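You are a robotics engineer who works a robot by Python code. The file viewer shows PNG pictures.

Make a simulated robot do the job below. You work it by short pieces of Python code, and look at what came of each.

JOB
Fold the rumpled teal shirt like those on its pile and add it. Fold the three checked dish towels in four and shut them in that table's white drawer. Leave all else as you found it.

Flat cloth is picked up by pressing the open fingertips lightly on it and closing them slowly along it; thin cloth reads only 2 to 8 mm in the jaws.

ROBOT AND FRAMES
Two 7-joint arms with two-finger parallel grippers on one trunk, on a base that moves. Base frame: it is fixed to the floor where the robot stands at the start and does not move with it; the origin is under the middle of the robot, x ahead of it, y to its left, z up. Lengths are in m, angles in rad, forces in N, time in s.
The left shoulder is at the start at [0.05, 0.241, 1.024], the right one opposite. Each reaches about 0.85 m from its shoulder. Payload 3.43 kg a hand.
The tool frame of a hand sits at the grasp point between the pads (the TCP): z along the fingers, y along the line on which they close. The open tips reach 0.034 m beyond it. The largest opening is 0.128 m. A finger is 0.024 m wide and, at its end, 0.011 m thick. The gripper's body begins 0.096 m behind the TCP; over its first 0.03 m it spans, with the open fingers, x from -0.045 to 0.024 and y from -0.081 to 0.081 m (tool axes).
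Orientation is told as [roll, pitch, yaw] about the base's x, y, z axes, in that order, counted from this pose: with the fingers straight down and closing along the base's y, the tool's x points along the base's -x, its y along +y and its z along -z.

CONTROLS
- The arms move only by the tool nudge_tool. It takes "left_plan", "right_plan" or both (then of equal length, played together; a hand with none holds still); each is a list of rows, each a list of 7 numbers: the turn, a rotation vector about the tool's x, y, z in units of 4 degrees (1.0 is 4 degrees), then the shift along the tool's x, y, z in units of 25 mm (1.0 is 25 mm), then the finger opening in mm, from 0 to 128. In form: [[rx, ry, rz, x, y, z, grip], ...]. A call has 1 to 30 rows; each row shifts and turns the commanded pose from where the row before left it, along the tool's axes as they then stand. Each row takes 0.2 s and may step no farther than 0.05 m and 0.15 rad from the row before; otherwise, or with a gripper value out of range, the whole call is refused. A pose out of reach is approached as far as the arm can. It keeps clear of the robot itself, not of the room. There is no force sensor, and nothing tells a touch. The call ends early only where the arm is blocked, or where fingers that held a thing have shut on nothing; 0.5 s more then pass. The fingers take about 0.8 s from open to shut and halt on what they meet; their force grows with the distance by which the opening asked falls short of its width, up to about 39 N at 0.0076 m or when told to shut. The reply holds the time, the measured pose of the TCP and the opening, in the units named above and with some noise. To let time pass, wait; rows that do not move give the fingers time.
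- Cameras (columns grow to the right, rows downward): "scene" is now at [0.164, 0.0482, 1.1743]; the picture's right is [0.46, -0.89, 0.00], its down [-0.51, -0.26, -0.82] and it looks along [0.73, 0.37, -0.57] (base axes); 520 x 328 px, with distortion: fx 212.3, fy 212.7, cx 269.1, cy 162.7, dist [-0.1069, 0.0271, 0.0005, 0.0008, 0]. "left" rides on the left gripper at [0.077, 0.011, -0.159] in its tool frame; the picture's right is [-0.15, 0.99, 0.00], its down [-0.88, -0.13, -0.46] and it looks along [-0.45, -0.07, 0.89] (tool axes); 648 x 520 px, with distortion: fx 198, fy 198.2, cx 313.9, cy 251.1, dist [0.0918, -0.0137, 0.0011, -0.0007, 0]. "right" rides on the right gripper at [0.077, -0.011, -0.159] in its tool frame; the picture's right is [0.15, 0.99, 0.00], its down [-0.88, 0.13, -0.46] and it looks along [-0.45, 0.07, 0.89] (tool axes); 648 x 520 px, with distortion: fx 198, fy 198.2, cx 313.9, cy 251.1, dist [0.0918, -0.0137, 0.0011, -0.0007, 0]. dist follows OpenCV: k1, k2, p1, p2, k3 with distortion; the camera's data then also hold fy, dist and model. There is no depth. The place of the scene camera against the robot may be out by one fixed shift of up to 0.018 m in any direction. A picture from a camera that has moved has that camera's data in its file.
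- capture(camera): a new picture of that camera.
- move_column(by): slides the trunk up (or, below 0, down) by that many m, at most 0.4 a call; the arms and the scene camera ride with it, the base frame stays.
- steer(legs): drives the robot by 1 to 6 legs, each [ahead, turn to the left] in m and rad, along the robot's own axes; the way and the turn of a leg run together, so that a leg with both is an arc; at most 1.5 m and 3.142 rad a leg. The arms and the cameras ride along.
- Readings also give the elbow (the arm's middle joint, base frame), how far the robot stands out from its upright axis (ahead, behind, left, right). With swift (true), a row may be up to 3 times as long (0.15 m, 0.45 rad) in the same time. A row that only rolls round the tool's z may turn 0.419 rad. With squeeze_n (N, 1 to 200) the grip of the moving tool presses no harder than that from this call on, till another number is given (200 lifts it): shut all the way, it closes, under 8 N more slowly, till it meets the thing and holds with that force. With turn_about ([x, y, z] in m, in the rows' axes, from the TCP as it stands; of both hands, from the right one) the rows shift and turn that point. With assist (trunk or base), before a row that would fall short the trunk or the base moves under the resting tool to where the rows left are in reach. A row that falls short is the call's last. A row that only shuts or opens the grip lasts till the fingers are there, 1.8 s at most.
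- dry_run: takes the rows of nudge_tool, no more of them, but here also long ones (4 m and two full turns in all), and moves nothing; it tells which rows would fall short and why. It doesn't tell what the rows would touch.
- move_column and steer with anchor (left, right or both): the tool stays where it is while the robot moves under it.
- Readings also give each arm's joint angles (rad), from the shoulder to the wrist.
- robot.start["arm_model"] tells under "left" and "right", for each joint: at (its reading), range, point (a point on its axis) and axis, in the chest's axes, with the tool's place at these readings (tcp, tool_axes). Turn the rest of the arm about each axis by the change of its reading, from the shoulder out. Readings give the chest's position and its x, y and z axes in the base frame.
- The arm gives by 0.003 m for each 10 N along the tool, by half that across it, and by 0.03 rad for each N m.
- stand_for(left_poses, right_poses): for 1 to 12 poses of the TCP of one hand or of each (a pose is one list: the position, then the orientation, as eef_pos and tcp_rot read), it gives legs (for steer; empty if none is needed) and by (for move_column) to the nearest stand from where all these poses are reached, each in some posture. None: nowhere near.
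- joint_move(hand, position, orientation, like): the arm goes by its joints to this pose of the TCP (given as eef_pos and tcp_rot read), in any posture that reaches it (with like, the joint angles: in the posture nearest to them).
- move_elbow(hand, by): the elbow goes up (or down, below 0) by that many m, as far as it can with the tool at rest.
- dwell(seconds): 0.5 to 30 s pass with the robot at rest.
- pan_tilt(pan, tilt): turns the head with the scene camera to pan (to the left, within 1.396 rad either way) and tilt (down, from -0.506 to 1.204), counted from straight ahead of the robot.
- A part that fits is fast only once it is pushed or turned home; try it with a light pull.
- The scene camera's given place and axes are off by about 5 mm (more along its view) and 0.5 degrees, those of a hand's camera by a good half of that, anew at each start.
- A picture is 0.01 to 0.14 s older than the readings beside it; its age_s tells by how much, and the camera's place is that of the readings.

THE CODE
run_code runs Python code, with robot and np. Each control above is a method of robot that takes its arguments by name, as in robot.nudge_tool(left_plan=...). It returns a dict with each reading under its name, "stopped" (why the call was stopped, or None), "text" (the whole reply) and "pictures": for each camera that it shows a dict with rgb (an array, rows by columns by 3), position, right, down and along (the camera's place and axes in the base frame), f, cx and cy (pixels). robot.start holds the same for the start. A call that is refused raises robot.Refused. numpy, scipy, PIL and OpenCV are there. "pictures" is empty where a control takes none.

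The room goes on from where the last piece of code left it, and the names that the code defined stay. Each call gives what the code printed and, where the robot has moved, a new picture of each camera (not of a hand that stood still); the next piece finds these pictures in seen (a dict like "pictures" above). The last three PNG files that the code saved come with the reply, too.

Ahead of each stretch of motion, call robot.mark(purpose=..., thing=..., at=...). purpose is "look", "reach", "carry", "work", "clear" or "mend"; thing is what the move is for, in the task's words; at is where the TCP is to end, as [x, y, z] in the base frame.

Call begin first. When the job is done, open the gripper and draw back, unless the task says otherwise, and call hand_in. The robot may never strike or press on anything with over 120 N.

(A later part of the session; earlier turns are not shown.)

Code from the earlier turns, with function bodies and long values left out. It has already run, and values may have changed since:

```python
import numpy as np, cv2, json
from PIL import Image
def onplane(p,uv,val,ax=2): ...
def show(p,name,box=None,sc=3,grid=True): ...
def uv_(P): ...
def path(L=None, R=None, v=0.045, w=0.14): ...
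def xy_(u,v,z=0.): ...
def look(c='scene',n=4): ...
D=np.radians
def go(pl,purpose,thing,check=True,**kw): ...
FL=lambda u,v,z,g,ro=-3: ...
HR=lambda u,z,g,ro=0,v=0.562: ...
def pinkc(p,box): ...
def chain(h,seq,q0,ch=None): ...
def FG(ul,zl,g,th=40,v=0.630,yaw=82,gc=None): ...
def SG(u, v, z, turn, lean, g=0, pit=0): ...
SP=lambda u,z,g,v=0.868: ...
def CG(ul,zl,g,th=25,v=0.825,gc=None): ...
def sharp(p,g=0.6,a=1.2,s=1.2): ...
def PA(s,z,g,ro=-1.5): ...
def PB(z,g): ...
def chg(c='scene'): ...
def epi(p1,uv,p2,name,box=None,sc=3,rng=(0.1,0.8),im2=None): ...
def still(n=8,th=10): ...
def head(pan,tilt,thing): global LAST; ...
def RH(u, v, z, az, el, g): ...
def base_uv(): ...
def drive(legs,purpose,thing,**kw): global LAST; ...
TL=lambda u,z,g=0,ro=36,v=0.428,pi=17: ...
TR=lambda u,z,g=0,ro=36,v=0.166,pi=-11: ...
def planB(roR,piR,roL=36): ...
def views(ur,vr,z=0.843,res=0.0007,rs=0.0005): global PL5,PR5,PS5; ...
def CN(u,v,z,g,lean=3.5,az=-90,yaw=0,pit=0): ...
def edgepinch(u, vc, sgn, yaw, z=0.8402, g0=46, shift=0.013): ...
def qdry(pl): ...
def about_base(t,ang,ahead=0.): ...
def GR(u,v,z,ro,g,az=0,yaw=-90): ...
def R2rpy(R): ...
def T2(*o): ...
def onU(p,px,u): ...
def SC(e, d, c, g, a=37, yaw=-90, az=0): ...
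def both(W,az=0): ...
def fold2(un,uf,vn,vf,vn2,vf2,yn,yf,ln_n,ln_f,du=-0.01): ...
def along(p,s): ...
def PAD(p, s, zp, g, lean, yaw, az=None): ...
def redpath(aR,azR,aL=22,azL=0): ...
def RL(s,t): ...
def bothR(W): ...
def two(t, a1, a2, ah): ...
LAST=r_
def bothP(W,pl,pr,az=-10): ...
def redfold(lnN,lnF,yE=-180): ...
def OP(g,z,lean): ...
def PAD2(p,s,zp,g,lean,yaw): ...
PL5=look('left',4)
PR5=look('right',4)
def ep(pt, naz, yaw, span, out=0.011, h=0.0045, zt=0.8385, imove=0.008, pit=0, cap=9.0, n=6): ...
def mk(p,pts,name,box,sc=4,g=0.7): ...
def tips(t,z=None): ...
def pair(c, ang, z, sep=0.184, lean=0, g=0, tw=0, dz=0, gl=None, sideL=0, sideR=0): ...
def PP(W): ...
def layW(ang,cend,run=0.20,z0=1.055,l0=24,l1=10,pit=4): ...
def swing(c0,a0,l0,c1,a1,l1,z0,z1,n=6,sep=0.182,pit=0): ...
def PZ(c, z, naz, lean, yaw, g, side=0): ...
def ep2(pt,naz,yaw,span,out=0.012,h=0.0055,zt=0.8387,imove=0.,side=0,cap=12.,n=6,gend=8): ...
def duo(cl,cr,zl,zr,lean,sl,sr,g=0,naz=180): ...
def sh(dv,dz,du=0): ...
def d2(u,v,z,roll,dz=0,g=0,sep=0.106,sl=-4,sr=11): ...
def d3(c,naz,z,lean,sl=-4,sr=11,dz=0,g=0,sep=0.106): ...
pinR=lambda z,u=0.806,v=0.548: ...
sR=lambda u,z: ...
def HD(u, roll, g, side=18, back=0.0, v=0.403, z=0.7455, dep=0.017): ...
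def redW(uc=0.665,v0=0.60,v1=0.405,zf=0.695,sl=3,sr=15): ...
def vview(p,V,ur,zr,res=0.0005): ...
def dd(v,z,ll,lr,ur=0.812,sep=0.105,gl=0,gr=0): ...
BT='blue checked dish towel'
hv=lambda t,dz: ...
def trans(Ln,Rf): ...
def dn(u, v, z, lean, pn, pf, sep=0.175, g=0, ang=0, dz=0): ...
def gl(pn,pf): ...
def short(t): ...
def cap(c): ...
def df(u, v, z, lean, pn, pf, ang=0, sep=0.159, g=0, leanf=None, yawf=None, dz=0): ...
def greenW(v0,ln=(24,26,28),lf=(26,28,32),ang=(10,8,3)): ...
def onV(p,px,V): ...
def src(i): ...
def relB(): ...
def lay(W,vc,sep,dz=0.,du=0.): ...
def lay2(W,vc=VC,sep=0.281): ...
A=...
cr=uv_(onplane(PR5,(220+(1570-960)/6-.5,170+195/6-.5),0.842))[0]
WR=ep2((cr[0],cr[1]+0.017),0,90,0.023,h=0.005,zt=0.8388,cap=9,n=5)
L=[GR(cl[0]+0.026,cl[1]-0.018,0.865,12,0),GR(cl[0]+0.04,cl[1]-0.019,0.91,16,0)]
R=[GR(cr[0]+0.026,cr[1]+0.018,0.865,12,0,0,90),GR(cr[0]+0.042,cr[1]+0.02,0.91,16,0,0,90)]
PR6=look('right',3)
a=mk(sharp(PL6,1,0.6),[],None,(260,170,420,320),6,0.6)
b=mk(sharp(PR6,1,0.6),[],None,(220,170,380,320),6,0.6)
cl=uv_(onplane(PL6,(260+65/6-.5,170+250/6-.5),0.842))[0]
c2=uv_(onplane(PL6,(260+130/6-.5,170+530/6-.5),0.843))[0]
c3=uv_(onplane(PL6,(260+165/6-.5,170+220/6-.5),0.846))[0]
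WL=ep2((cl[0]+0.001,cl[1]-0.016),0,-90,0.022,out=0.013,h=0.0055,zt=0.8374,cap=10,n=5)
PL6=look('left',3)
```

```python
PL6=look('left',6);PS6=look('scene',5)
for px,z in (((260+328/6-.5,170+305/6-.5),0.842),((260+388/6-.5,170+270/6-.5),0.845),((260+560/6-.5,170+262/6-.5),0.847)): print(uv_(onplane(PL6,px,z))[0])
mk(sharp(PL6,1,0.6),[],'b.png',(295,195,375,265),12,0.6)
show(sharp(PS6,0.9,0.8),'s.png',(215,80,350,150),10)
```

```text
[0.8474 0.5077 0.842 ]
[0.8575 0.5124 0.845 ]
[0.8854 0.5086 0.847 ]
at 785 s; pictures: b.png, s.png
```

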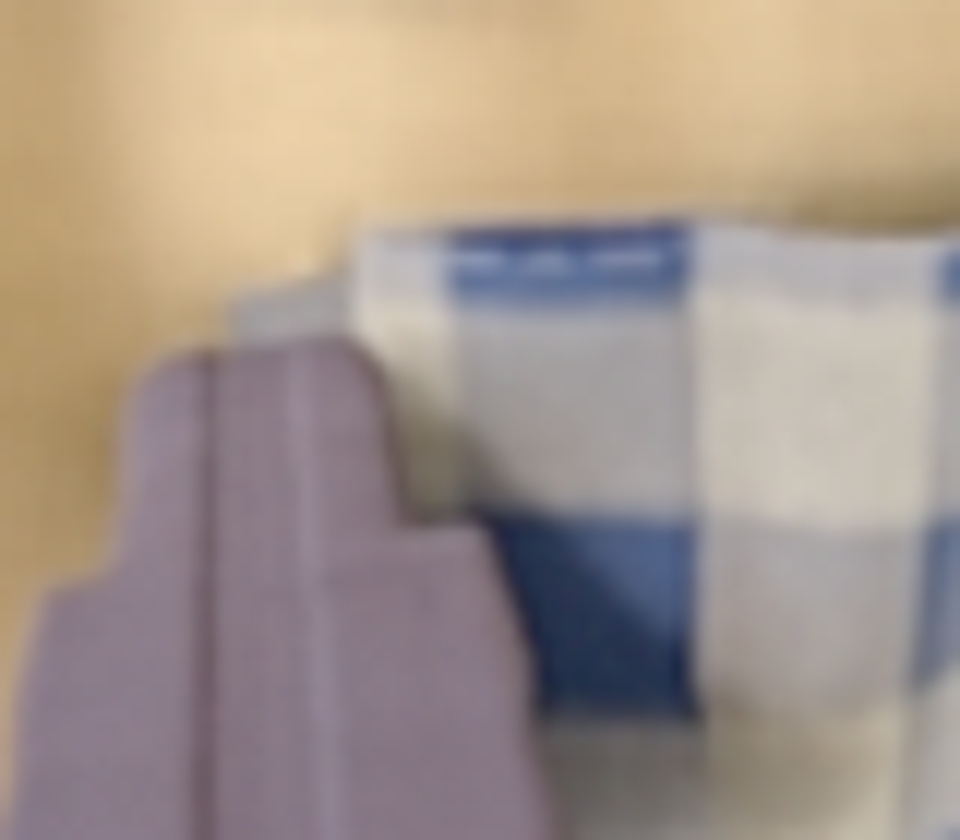

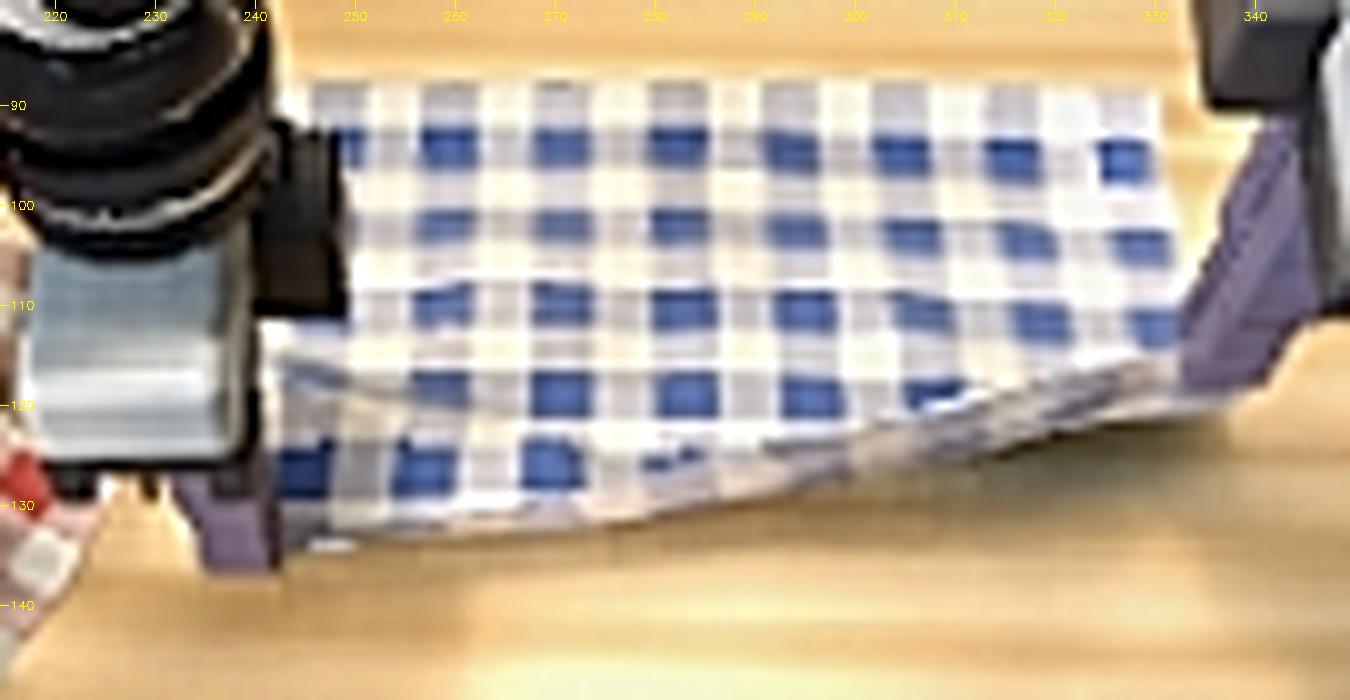

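```python
def deal(g,dz=0.,un=0.8505,v=0.4925):
    t=np.degrees(np.arcsin(0.0028/(g/1000+0.011)))
    return GR(un+0.011+g/2000,v,0.8404+(g/2000+0.011)*np.sin(D(t))+dz,t,g)
L=[GR(0.849,0.4925,0.852,10,0),deal(5,0.009),deal(5),deal(14),deal(24),deal(36),deal(36,0.014)]
go(path(L=L,v=[0.011,0.015,0.008,0.01,0.01,0.01,0.014]),'mend',BT)
PL6=look('left',4)
mk(sharp(PL6,1,0.6),[],'b.png',(270,180,400,290),8,0.6);
```

```text
DRY 10 every row is in reach
t 787.5 stopped None base [0.2456, 0.4337, 0.094] chest z 1.215 out [0.65, 0.28, 0.35, 0.49]
  left [0.8236 0.5769 0.8906] [ 0.061  0.    -1.47 ] gap 0.036 err mm [-0.3 -0.7  0.5] 0.002 q [1.51, 0.201, -1.789, 1.016, 1.595, -1.302, -0.742] el [0.575, 0.752, 1.192]
  right [0.8274 0.2935 0.9421] [-0.281  0.     1.674] gap 0.0017 err mm [-0.4 -0.8 -0.6] 0.004 q [1.681, 0.667, -1.873, 1.609, 1.41, -1.171, -0.581] el [0.592, 0.049, 1.237]
left tip [0.8792 0.4918 0.8567] elbow [0.6472 0.6908 1.192 ]
right tip [0.862  0.2095 0.9094] elbow [ 0.5939 -0.0103  1.237 ]
at 788 s; pictures: scene, left, b.png
```

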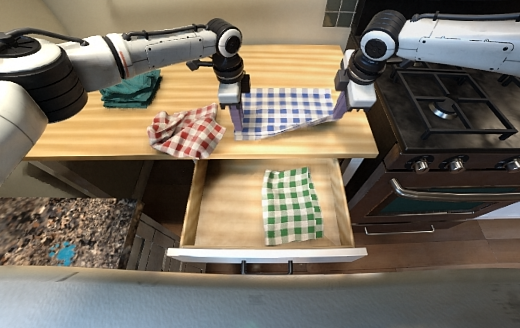

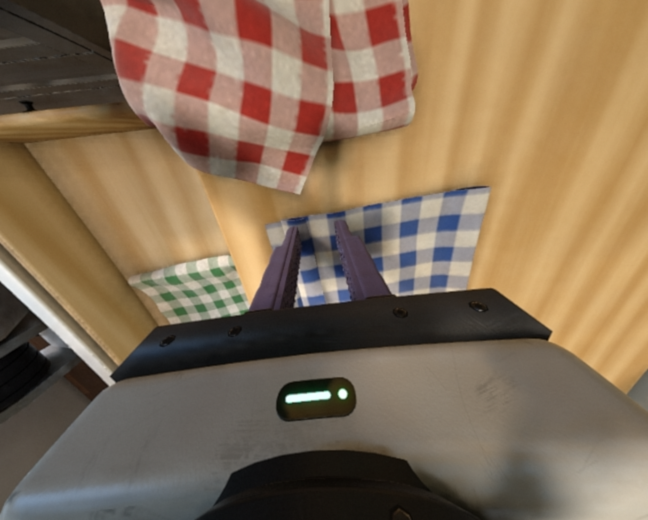

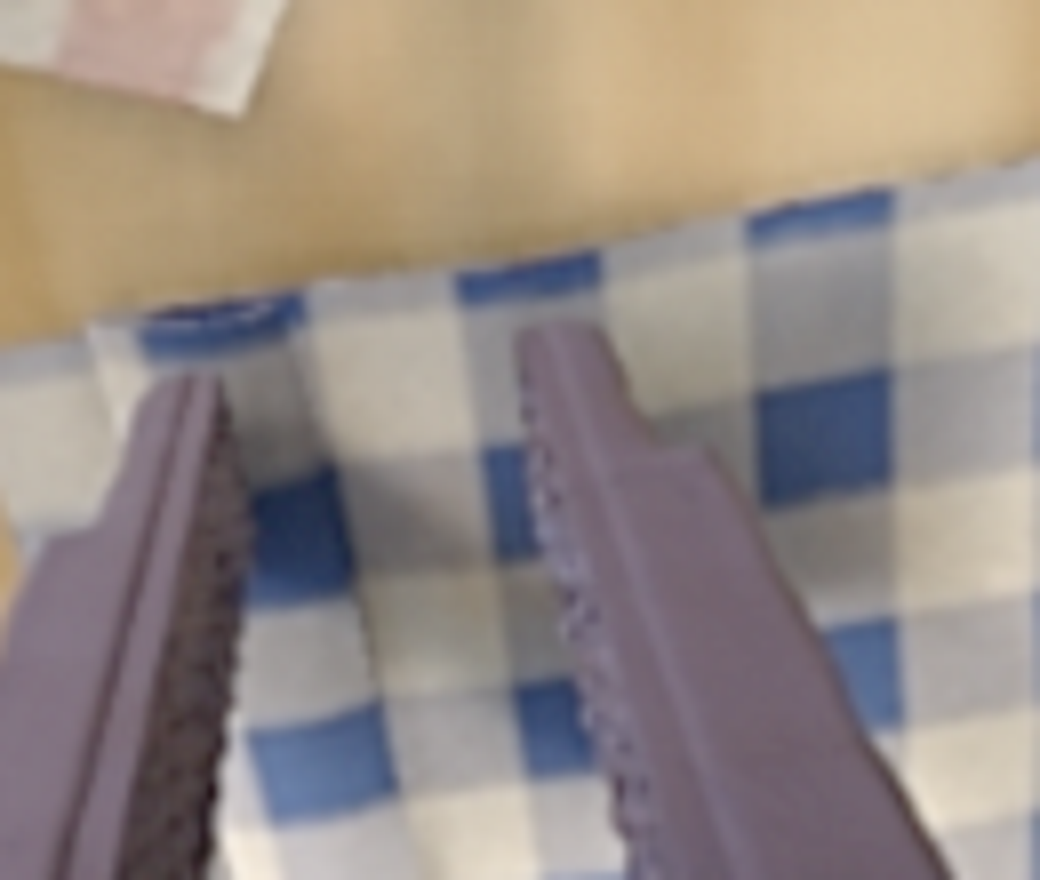

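```python
cb=uv_(onplane(PL6,(266.3,227.5),0.842))[0];ct=uv_(onplane(PL6,(270+88/8-.5,180+325/8-.5),0.845))[0];print(cb,ct)
sp=ct[0]-cb[0]+0.002
WL=ep2((cb[0],cb[1]-0.016),0,-90,sp,out=0.011,h=0.003,zt=0.8386,cap=9,n=5)
go(path(L=[hv(WL[2],0.014)]+WL[2:],v=[0.02,0.012]+[0.02]*6),'mend',BT)
PL6=look('left',3)
mk(sharp(PL6,1,0.6),[],'b.png',(270,180,400,290),8,0.6);
```

```text
[0.8275 0.5031 0.842 ] [0.8445 0.5095 0.845 ]
DRY 11 every row is in reach
t 790.1 stopped None base [0.2456, 0.4337, 0.094] chest z 1.2155 out [0.6, 0.28, 0.39, 0.49]
  left [0.784  0.5674 0.8757] [ 0.155  0.002 -1.468] gap 0.0 err mm [-0.5 -0.8  1.6] 0.004 q [1.531, 0.309, -1.861, 1.358, 1.45, -1.196, -0.466] el [0.566, 0.785, 1.198]
  right [0.8271 0.2933 0.9423] [-0.281  0.     1.674] gap 0.0017 err mm [-0.7 -1.  -0.4] 0.004 q [1.681, 0.667, -1.873, 1.609, 1.41, -1.171, -0.581] el [0.592, 0.049, 1.237]
left tip [0.842  0.4864 0.8421] elbow [0.6415 0.7246 1.198 ]
right tip [0.8617 0.2093 0.9096] elbow [ 0.5939 -0.0103  1.237 ]
at 790 s; pictures: scene, left, b.png
```

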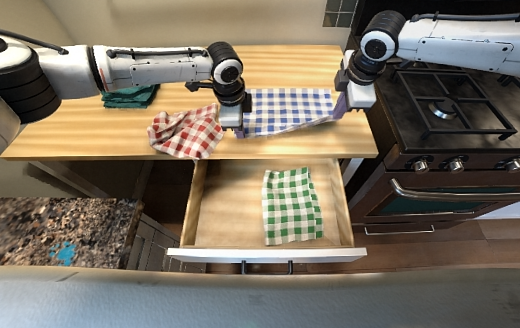

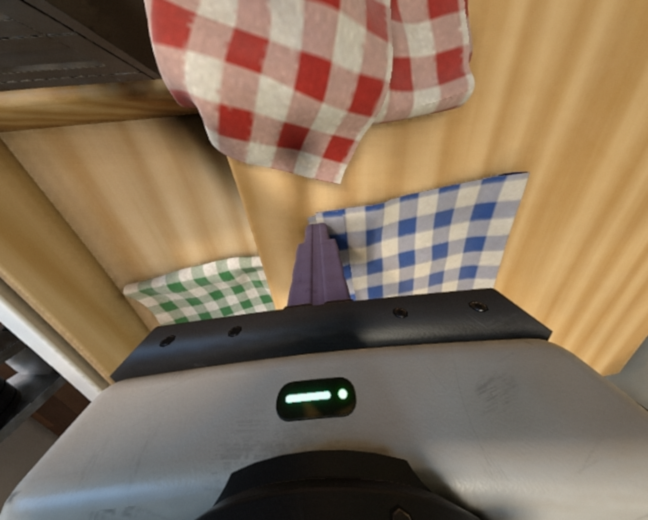

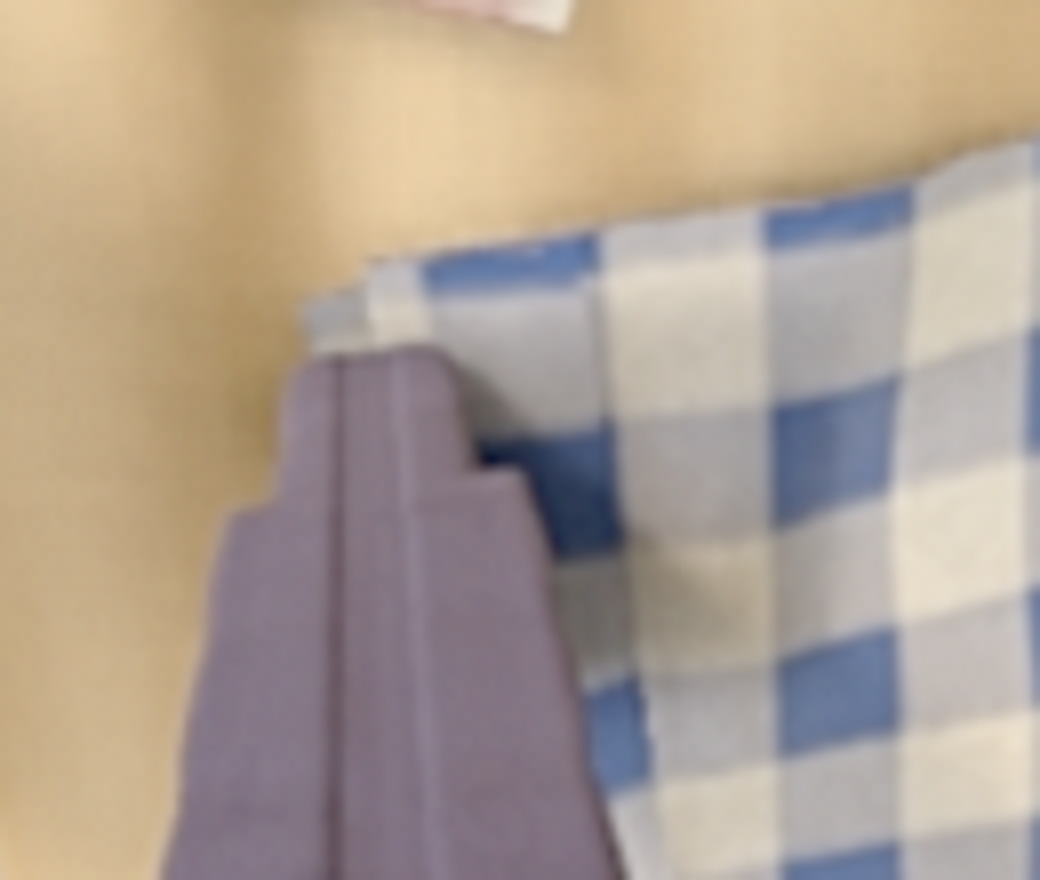

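```python
L=[GR(0.842,0.487,0.86,9,6),GR(0.85,0.50,0.90,10,20),GR(0.87,0.52,0.93,12,34,0,-110),GR(0.885,0.53,0.94,14,44,0,-130),None]
R=[GR(0.852,0.208,0.885,18,0,0,90),GR(0.841,0.207,0.862,20,0,0,90),GR(0.836,0.207,0.851,22,0,0,90),GR(0.826,0.207,0.856,18,22,0,90),GR(0.825,0.207,0.885,10,26,0,90)]
go(path(L=L,R=R,v=[0.014,0.02,0.02,0.02,0.018],w=0.16),'mend',BT)
views((0.78,1.10),(0.14,0.56),z=0.843)
mk(sharp(PR5,1,0.6),[],'b.png',(220,170,360,310),7,0.6);
```

```text
DRY 13 every row is in reach
t 793.3 stopped None base [0.2456, 0.4337, 0.094] chest z 1.2154 out [0.63, 0.28, 0.42, 0.49]
  left [0.8194 0.6144 0.9737] [ 0.185  0.161 -2.154] gap 0.0441 err mm [-0.1 -0.5  0.7] 0.006 q [1.707, 0.417, -1.824, 1.389, 1.522, -1.267, -1.276] el [0.551, 0.816, 1.25]
  right [0.794  0.2876 0.9186] [-0.176 -0.002  1.672] gap 0.0255 err mm [-0.3 -0.1  0.1] 0.003 q [1.653, 0.688, -1.888, 1.646, 1.464, -1.199, -0.583] el [0.589, 0.044, 1.23]
left tip [0.8849 0.5297 0.9407] elbow [0.6297 0.7569 1.25  ]
right tip [0.8247 0.207  0.8851] elbow [ 0.5905 -0.015   1.23  ]
at 793 s; pictures: scene, right, left, t.png, a.png, b.png
```

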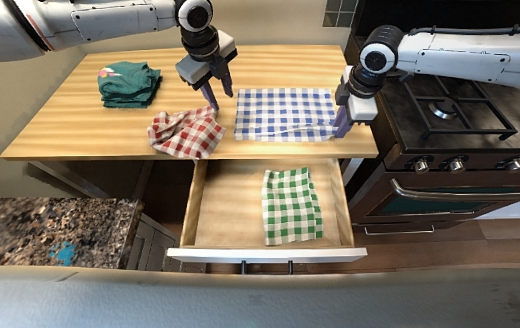

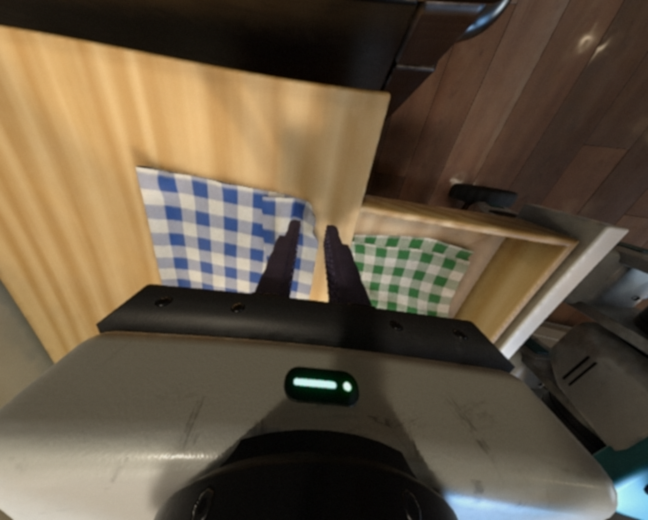

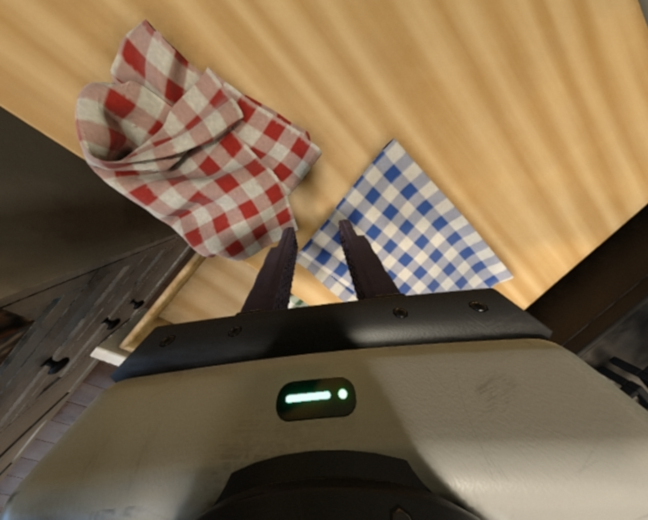

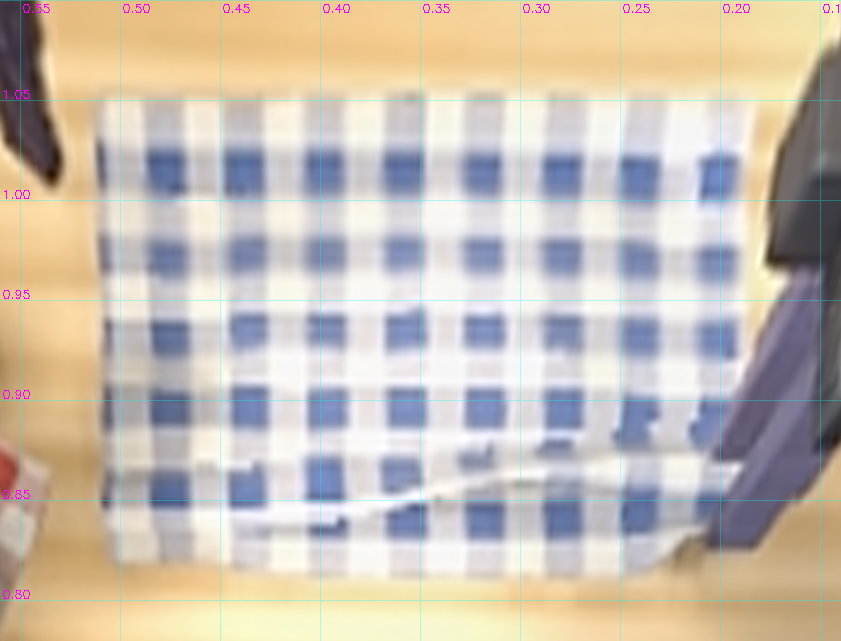

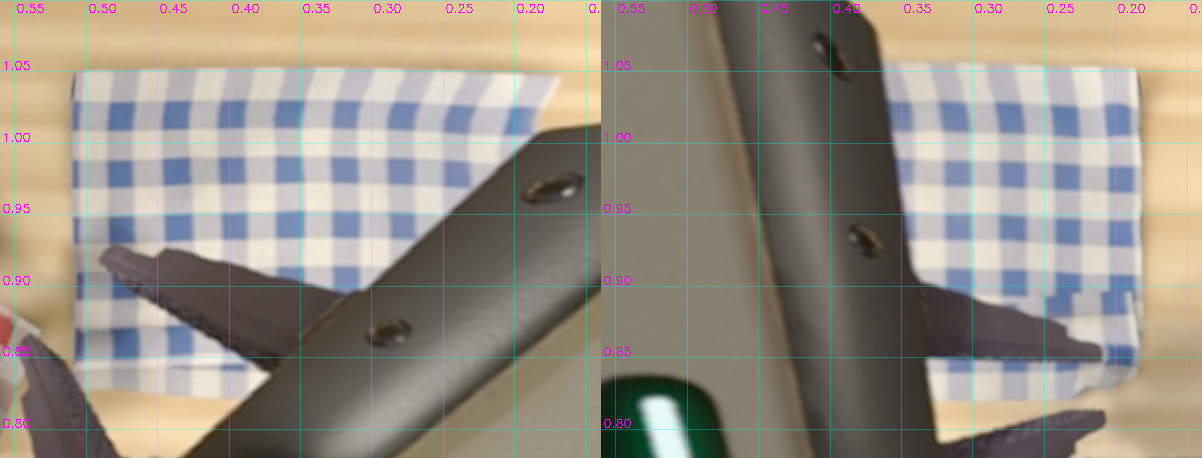

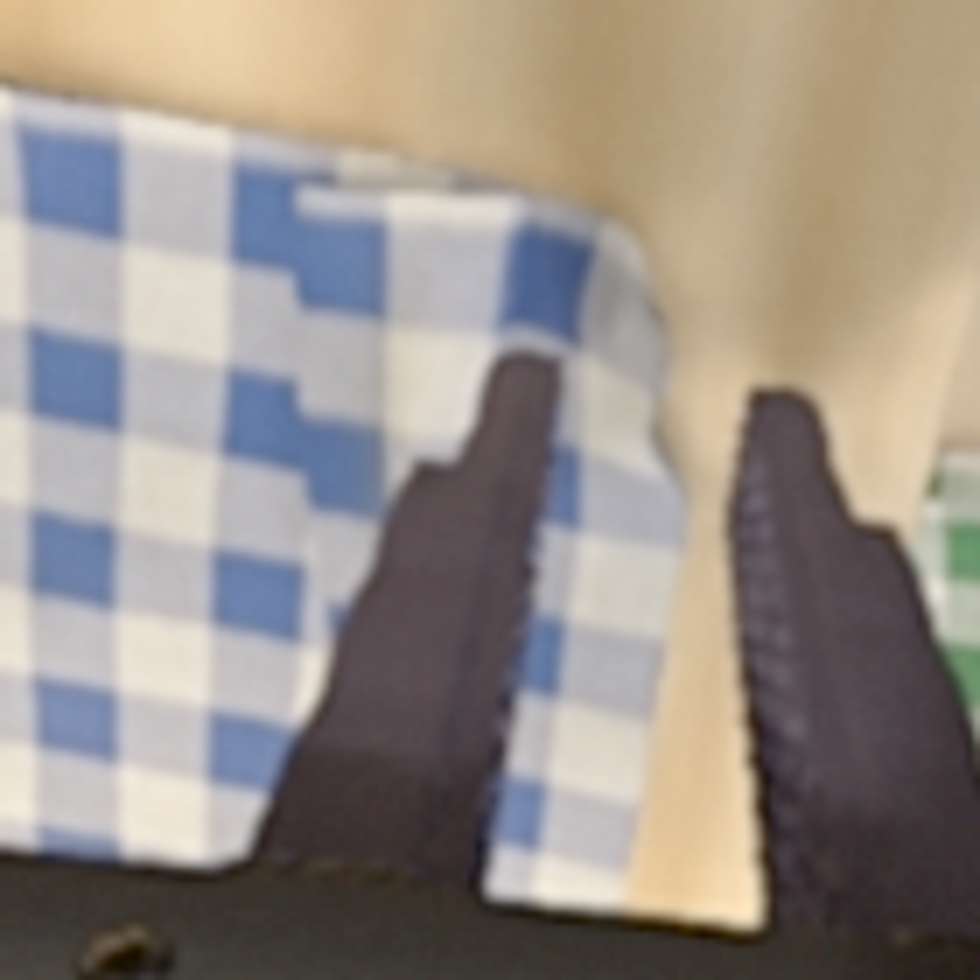

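```python
def stretch(uf,g,zn,zf,v,dz=0.,yaw=90):
    w=g/1000+0.011;t=np.degrees(np.arcsin((zf-zn)/w))
    return GR(uf-g/2000,v,(zn+zf)/2+0.0055*abs(np.sin(D(t)))+dz,t,g,0,yaw)
uf=0.916;vv=0.232
R=[stretch(uf,37,0.8468,0.8432,vv,0.015),stretch(uf,37,0.8468,0.8432,vv),stretch(uf,46,0.8458,0.8432,vv),stretch(uf,55,0.8448,0.8432,vv),stretch(uf,64,0.8438,0.8432,vv),stretch(uf,73,0.8433,0.8432,vv),stretch(uf,73,0.8433,0.8432,vv),stretch(uf,73,0.8433,0.8432,vv,0.03)]
t_=short(qdry(path(R=[about_base(x,0,0.06) for x in R],v=0.05)));print(t_)
if t_=='OK':
    drive([[0.06,0]],'mend',BT)
    go(path(R=R,v=[0.02,0.01]+[0.01]*5+[0.018]),'mend',BT)
    views((0.78,1.10),(0.14,0.56),z=0.843)
    mk(sharp(PR5,1,0.6),[],'b.png',(250,170,400,310),7,0.6);
```

```text
OK
None [ 0.3511  0.4113 -0.008 ]
left tip [0.9449 0.529  0.94  ] elbow [0.6899 0.7559 1.25  ]
right tip [0.8844 0.2063 0.8841] elbow [ 0.6497 -0.0159  1.23  ]
DRY 12 every row is in reach
t 797.3 stopped None base [0.3086, 0.4444, 0.092] chest z 1.2173 out [0.63, 0.28, 0.42, 0.45]
  left [0.8791 0.6198 0.9733] [ 0.185  0.161 -2.154] gap 0.0441 err mm [-0.1  0.1  0.3] 0.002 q [1.703, 0.417, -1.826, 1.389, 1.518, -1.264, -1.274] el [0.611, 0.821, 1.251]
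  right [0.8523 0.3184 0.9077] [ 0.002 -0.002  1.674] gap 0.0728 err mm [ 0.3 -0.2  0.4] 0.004 q [1.597, 0.534, -1.85, 1.407, 1.642, -1.312, -0.716] el [0.67, 0.092, 1.219]
left tip [0.9448 0.5291 0.9403] elbow [0.6899 0.7559 1.251 ]
right tip [0.8798 0.2318 0.8737] elbow [0.6758 0.0247 1.219 ]
at 797 s; pictures: scene, right, left, t.png, a.png, b.png
```

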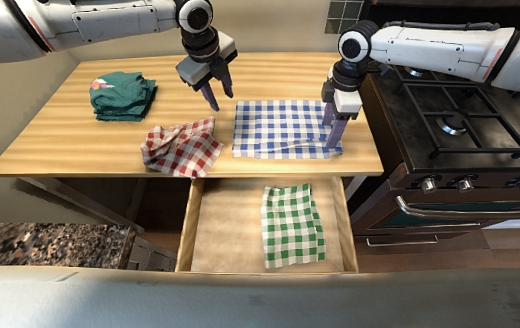

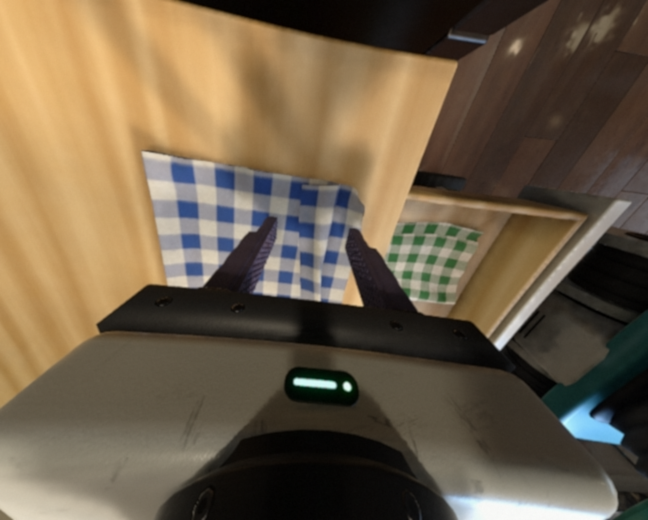

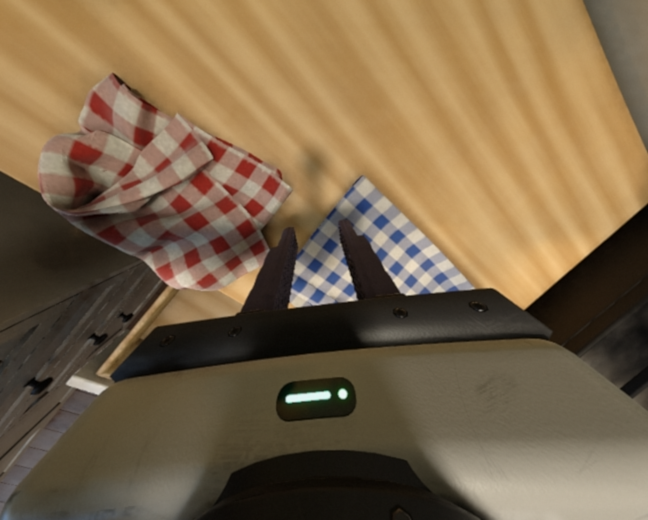

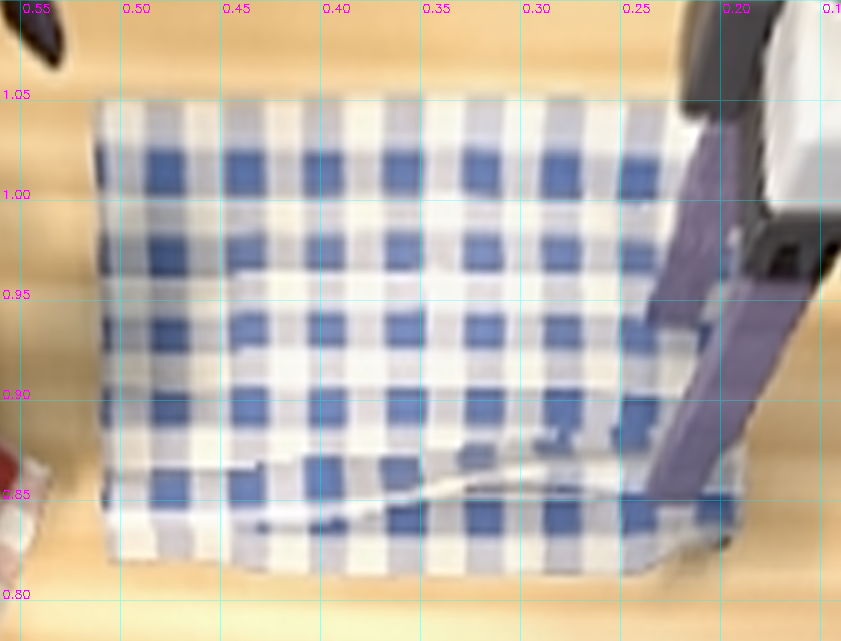

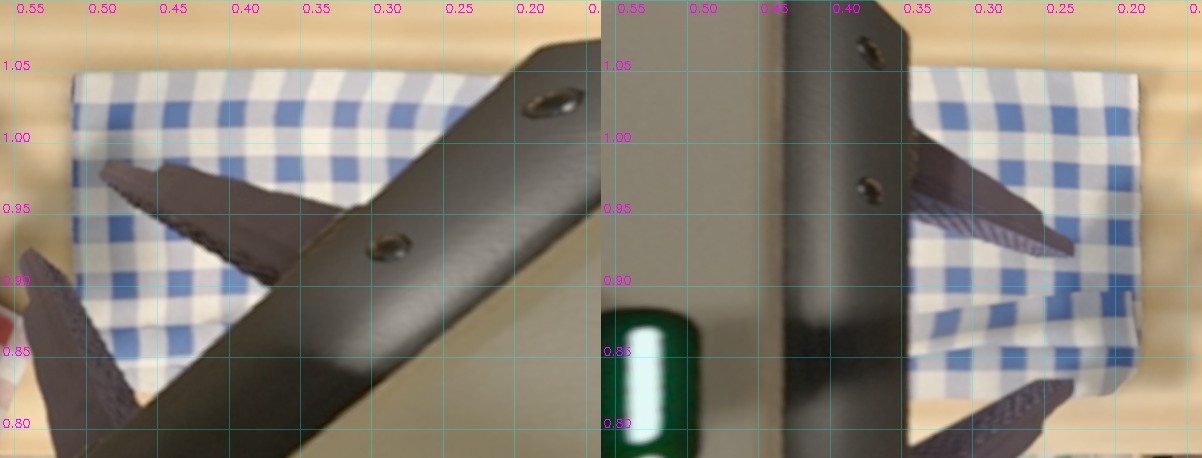

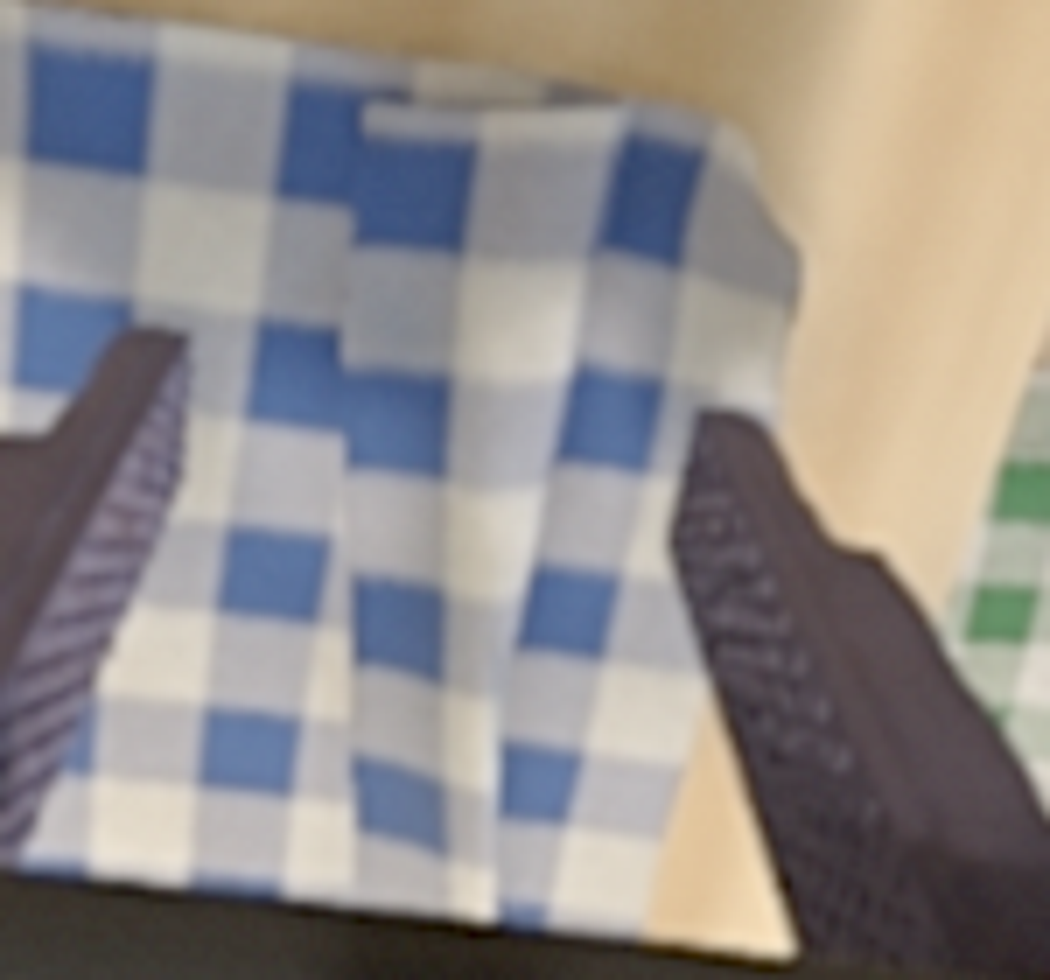

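```python
cr=uv_(onplane(PR5,(250+795/7-.5,170+260/7-.5),0.848))[0];print(cr)
WR=ep2((0.823,0.208),0,90,0.022,h=0.004,zt=0.8388,cap=9,n=5)
go(path(L=[GR(0.875,0.51,0.905,9,20,0,-105),GR(0.832,0.493,0.865,5,3)],R=[None,hv(WR[1],0.006)],v=[0.03,0.025],w=0.14),'mend',BT)
PL6=look('left',5);PR6=look('right',4)
a=mk(sharp(PL6,1,0.6),[],None,(280,180,390,280),8,0.6);b=mk(sharp(PR6,1,0.6),tips(WR[2]),None,(240,180,350,280),8,0.6)
Image.fromarray(np.hstack([a,b])).save('b.png')
```

```text
[0.8271 0.2018 0.848 ]
DRY 7 every row is in reach
t 799.5 stopped None base [0.3086, 0.4444, 0.092] chest z 1.2151 out [0.54, 0.28, 0.42, 0.5]
  left [0.7753 0.5735 0.8988] [ 0.087  0.004 -1.473] gap 0.0038 err mm [-0.4  0.2 -0.1] 0.005 q [1.602, 0.419, -1.868, 1.646, 1.491, -1.258, -0.321] el [0.613, 0.822, 1.218]
  right [0.8    0.2893 0.9016] [-0.085  0.     1.674] gap 0.0336 err mm [-0.2 -0.   0.7] 0.005 q [1.644, 0.735, -1.916, 1.78, 1.485, -1.227, -0.515] el [0.641, 0.036, 1.226]
left tip [0.8316 0.4934 0.8649] elbow [0.692  0.7567 1.218 ]
right tip [0.8278 0.208  0.8677] elbow [ 0.6414 -0.0282  1.226 ]
at 800 s; pictures: scene, right, left, b.png
```

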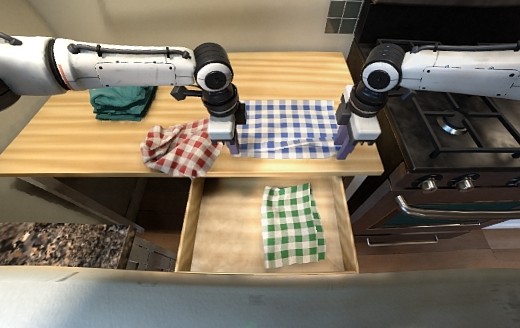

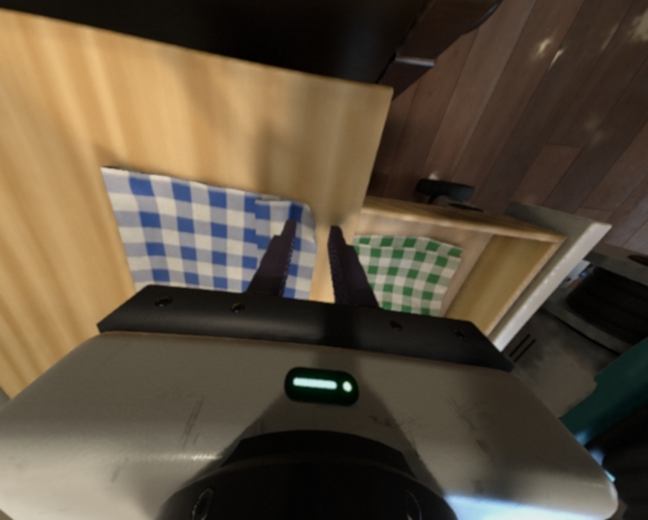

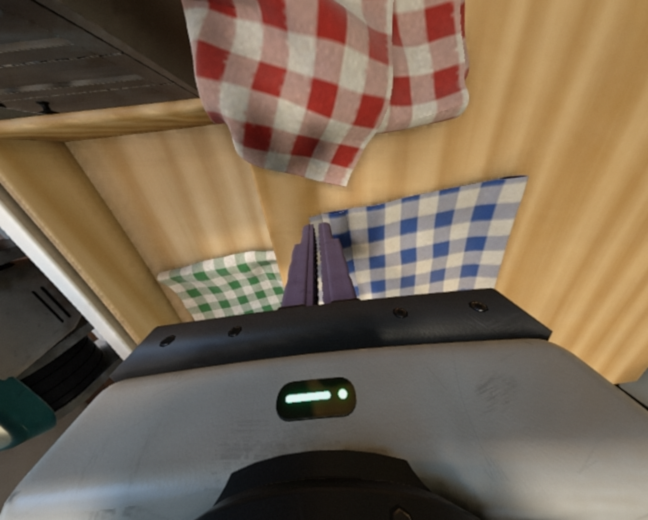

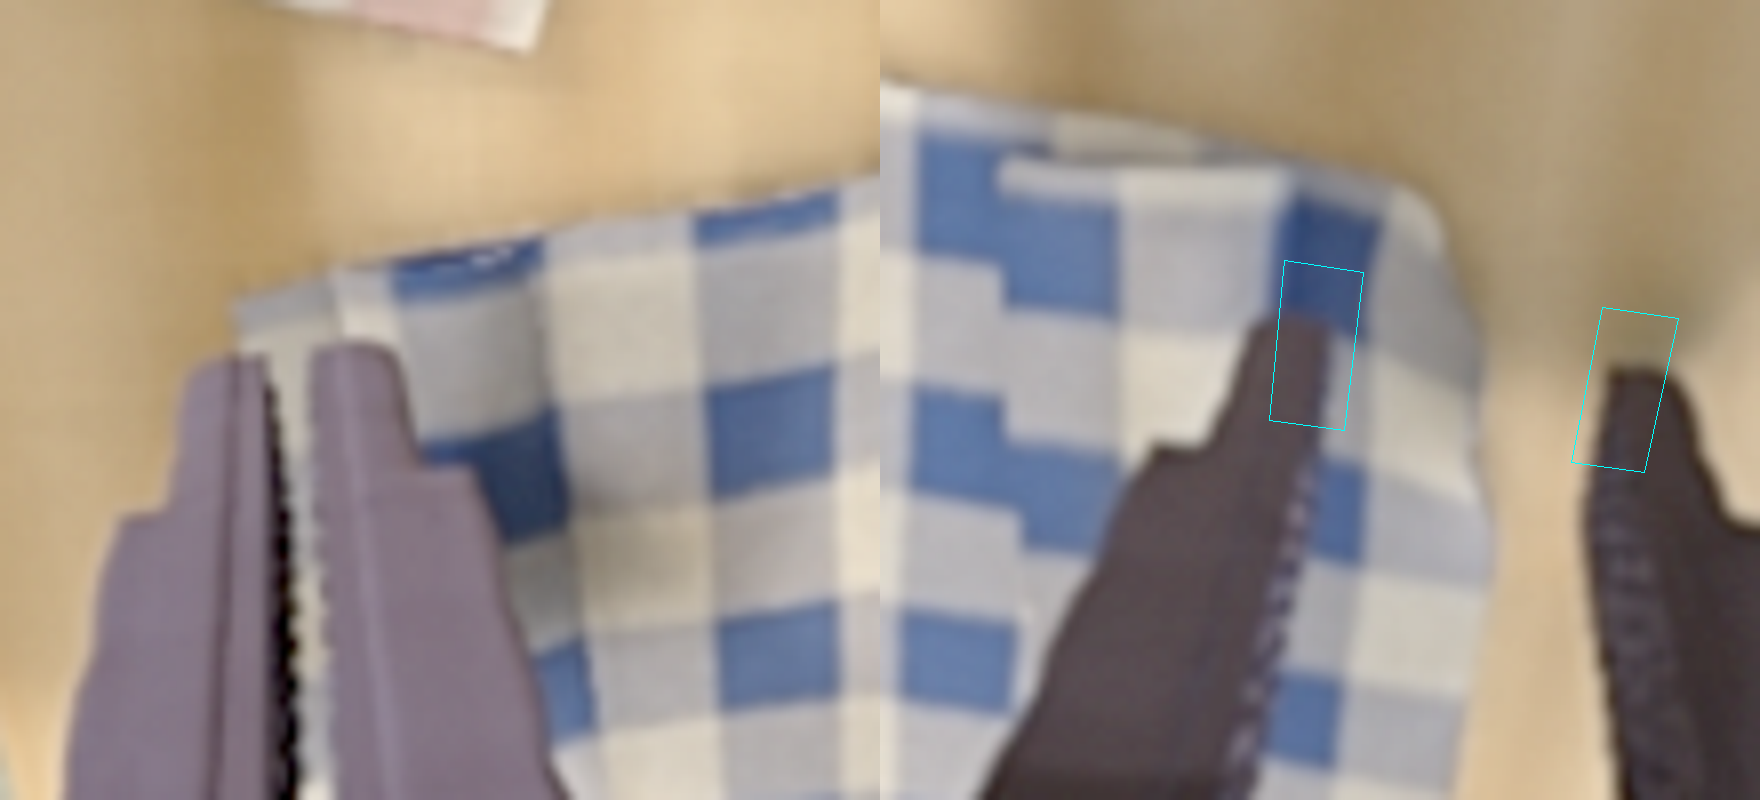

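```python
cb=uv_(onplane(PL6,(280+233/8-.5,180+300/8-.5),0.842))[0];ct=uv_(onplane(PL6,(280+335/8-.5,180+275/8-.5),0.845))[0];print(cb,ct)
WL=ep2((cb[0],cb[1]-0.016),0,-90,0.028,out=0.013,h=0.0025,zt=0.8388,cap=8,n=6)
WR=ep2((0.822,0.208),0,90,0.024,h=0.003,zt=0.8388,cap=8,n=6)
sh=lambda t,du,dz=0.,dv=0.:(t[0]+xy_(du,dv,dz),t[1],t[2])
d0=(ct[0]-0.013)-(cb[0]+0.028);print(d0)
L=[sh(WL[2],d0,0.012),sh(WL[2],d0,0.012),sh(WL[2],d0,0.0022),sh(WL[2],0,0.0022)]
go(path(L=L,v=[0.02,0.02,0.008,0.008]),'mend',BT)
PL6=look('left',4)
mk(sharp(PL6,1,0.6),tips(WL[2]),'b.png',(260,180,400,290),8,0.6);
```

```text
[0.8268 0.506  0.842 ] [0.8409 0.5079 0.845 ]
-0.02687350617094697
DRY 9 every row is in reach
t 801.8 stopped None base [0.3086, 0.4444, 0.092] chest z 1.2151 out [0.54, 0.28, 0.41, 0.5]
  left [0.7799 0.5707 0.8765] [ 0.047  0.003 -1.473] gap 0.0409 err mm [ 0.3 -0.   0.2] 0.004 q [1.545, 0.386, -1.862, 1.56, 1.501, -1.255, -0.375] el [0.617, 0.813, 1.202]
  right [0.8001 0.2894 0.9016] [-0.085  0.     1.674] gap 0.0336 err mm [-0.1  0.1  0.7] 0.005 q [1.644, 0.735, -1.916, 1.78, 1.485, -1.227, -0.515] el [0.641, 0.036, 1.226]
left tip [0.8346 0.4901 0.8425] elbow [0.6951 0.7473 1.202 ]
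right tip [0.8279 0.2081 0.8677] elbow [ 0.6414 -0.0282  1.226 ]
at 802 s; pictures: scene, left, b.png
```

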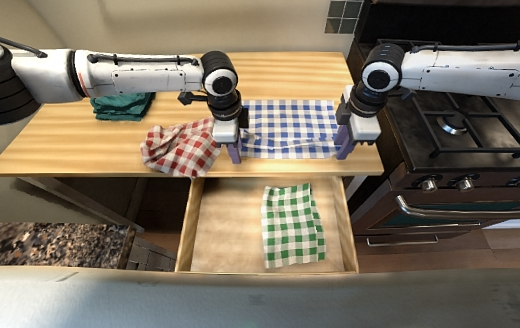

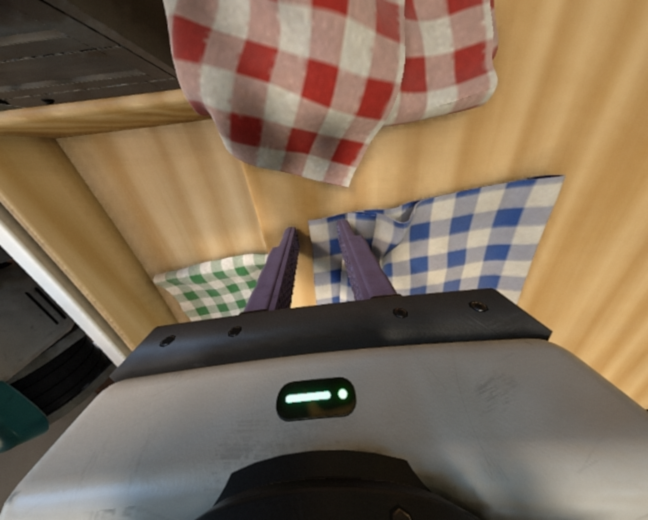

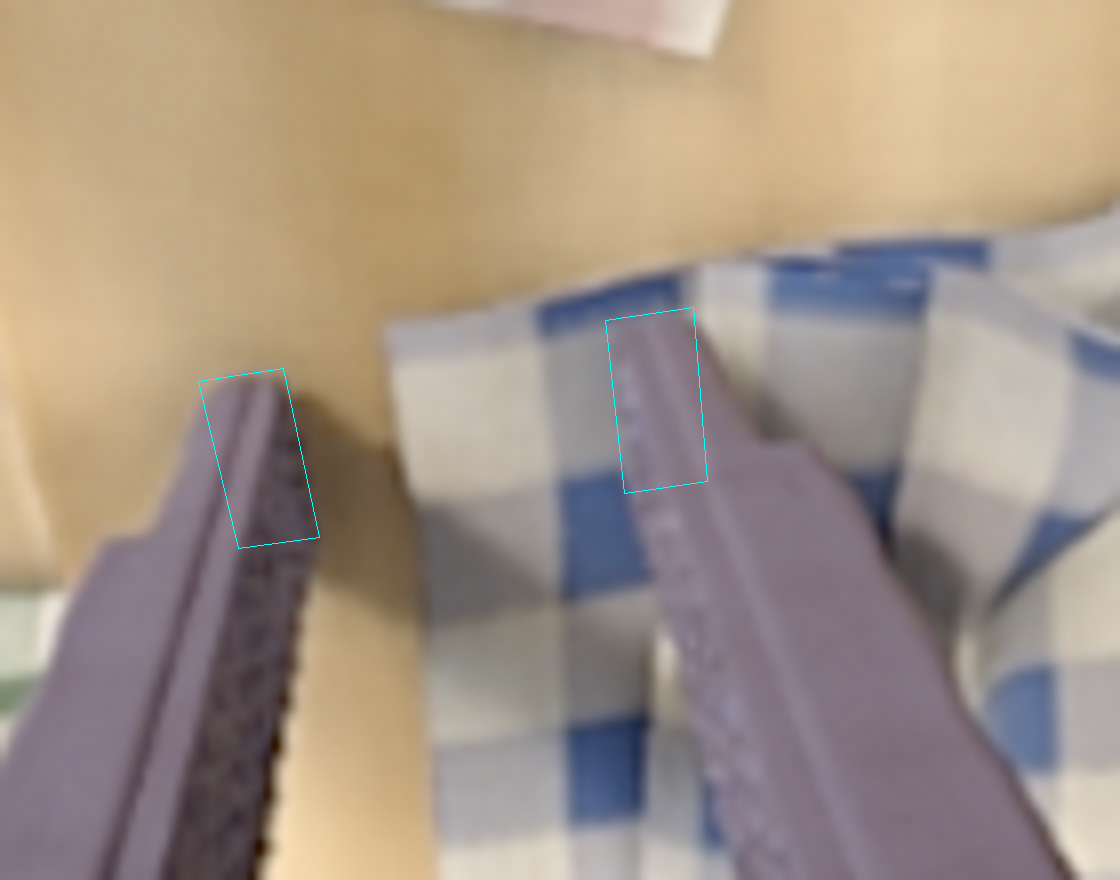

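```python
go(path(L=[None]+WL[2:],R=[hv(WR[2],0.01)]+WR[2:],v=[0.018,0.012]+[0.02]*7),'mend',BT)
if min(LAST['left_finger_gap'],LAST['right_finger_gap'])>0.001:
    L=[GR(0.856,0.489,0.865,12,0),GR(0.875,0.488,0.92,16,0)];R=[GR(0.85,0.208,0.865,12,0,0,90),GR(0.872,0.21,0.92,16,0,0,90)]
    go(path(L=L,R=R,v=[0.011,0.022]),'mend',BT)
PL6=look('left',3);PR6=look('right',3)
a=mk(sharp(PL6,1,0.6),[],None,(270,170,400,300),7,0.6);b=mk(sharp(PR6,1,0.6),[],None,(240,170,370,300),7,0.6)
Image.fromarray(np.hstack([a,b])).save('b.png')
```

```text
DRY 9 every row is in reach
t 804.1 stopped None base [0.3086, 0.4444, 0.092] chest z 1.2177 out [0.55, 0.28, 0.41, 0.5]
  left [0.793  0.5722 0.8752] [ 0.131  0.003 -1.471] gap 0.0023 err mm [-0.2  0.1  1.1] 0.003 q [1.552, 0.386, -1.89, 1.58, 1.417, -1.203, -0.325] el [0.617, 0.813, 1.206]
  right [0.8123 0.2911 0.8754] [-0.141  0.002  1.67 ] gap 0.002 err mm [-0.1  0.5  1.3] 0.003 q [1.583, 0.716, -1.936, 1.751, 1.381, -1.152, -0.48] el [0.644, 0.041, 1.214]
left tip [0.8506 0.4903 0.8415] elbow [0.6951 0.7473 1.206 ]
right tip [0.8421 0.2085 0.8417] elbow [ 0.6449 -0.0235  1.214 ]
DRY 6 every row is in reach
t 805.8 stopped None base [0.3086, 0.4444, 0.092] chest z 1.2151 out [0.55, 0.28, 0.42, 0.51]
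  left [0.8124 0.5725 0.9533] [ 0.276  0.    -1.473] gap 0.0023 err mm [-0.2  0.5  0.6] 0.004 q [1.707, 0.428, -1.852, 1.7, 1.391, -1.255, -0.25] el [0.61, 0.824, 1.249]
  right [0.8376 0.2954 0.9539] [-0.279  0.     1.669] gap 0.002 err mm [0.2 0.3 1.2] 0.002 q [1.735, 0.757, -1.89, 1.836, 1.375, -1.211, -0.443] el [0.635, 0.03, 1.248]
left tip [0.8748 0.4885 0.9206] elbow [0.6892 0.759  1.249 ]
right tip [0.8723 0.2103 0.9212] elbow [ 0.6348 -0.0335  1.248 ]
at 806 s; pictures: scene, right, left, b.png
```

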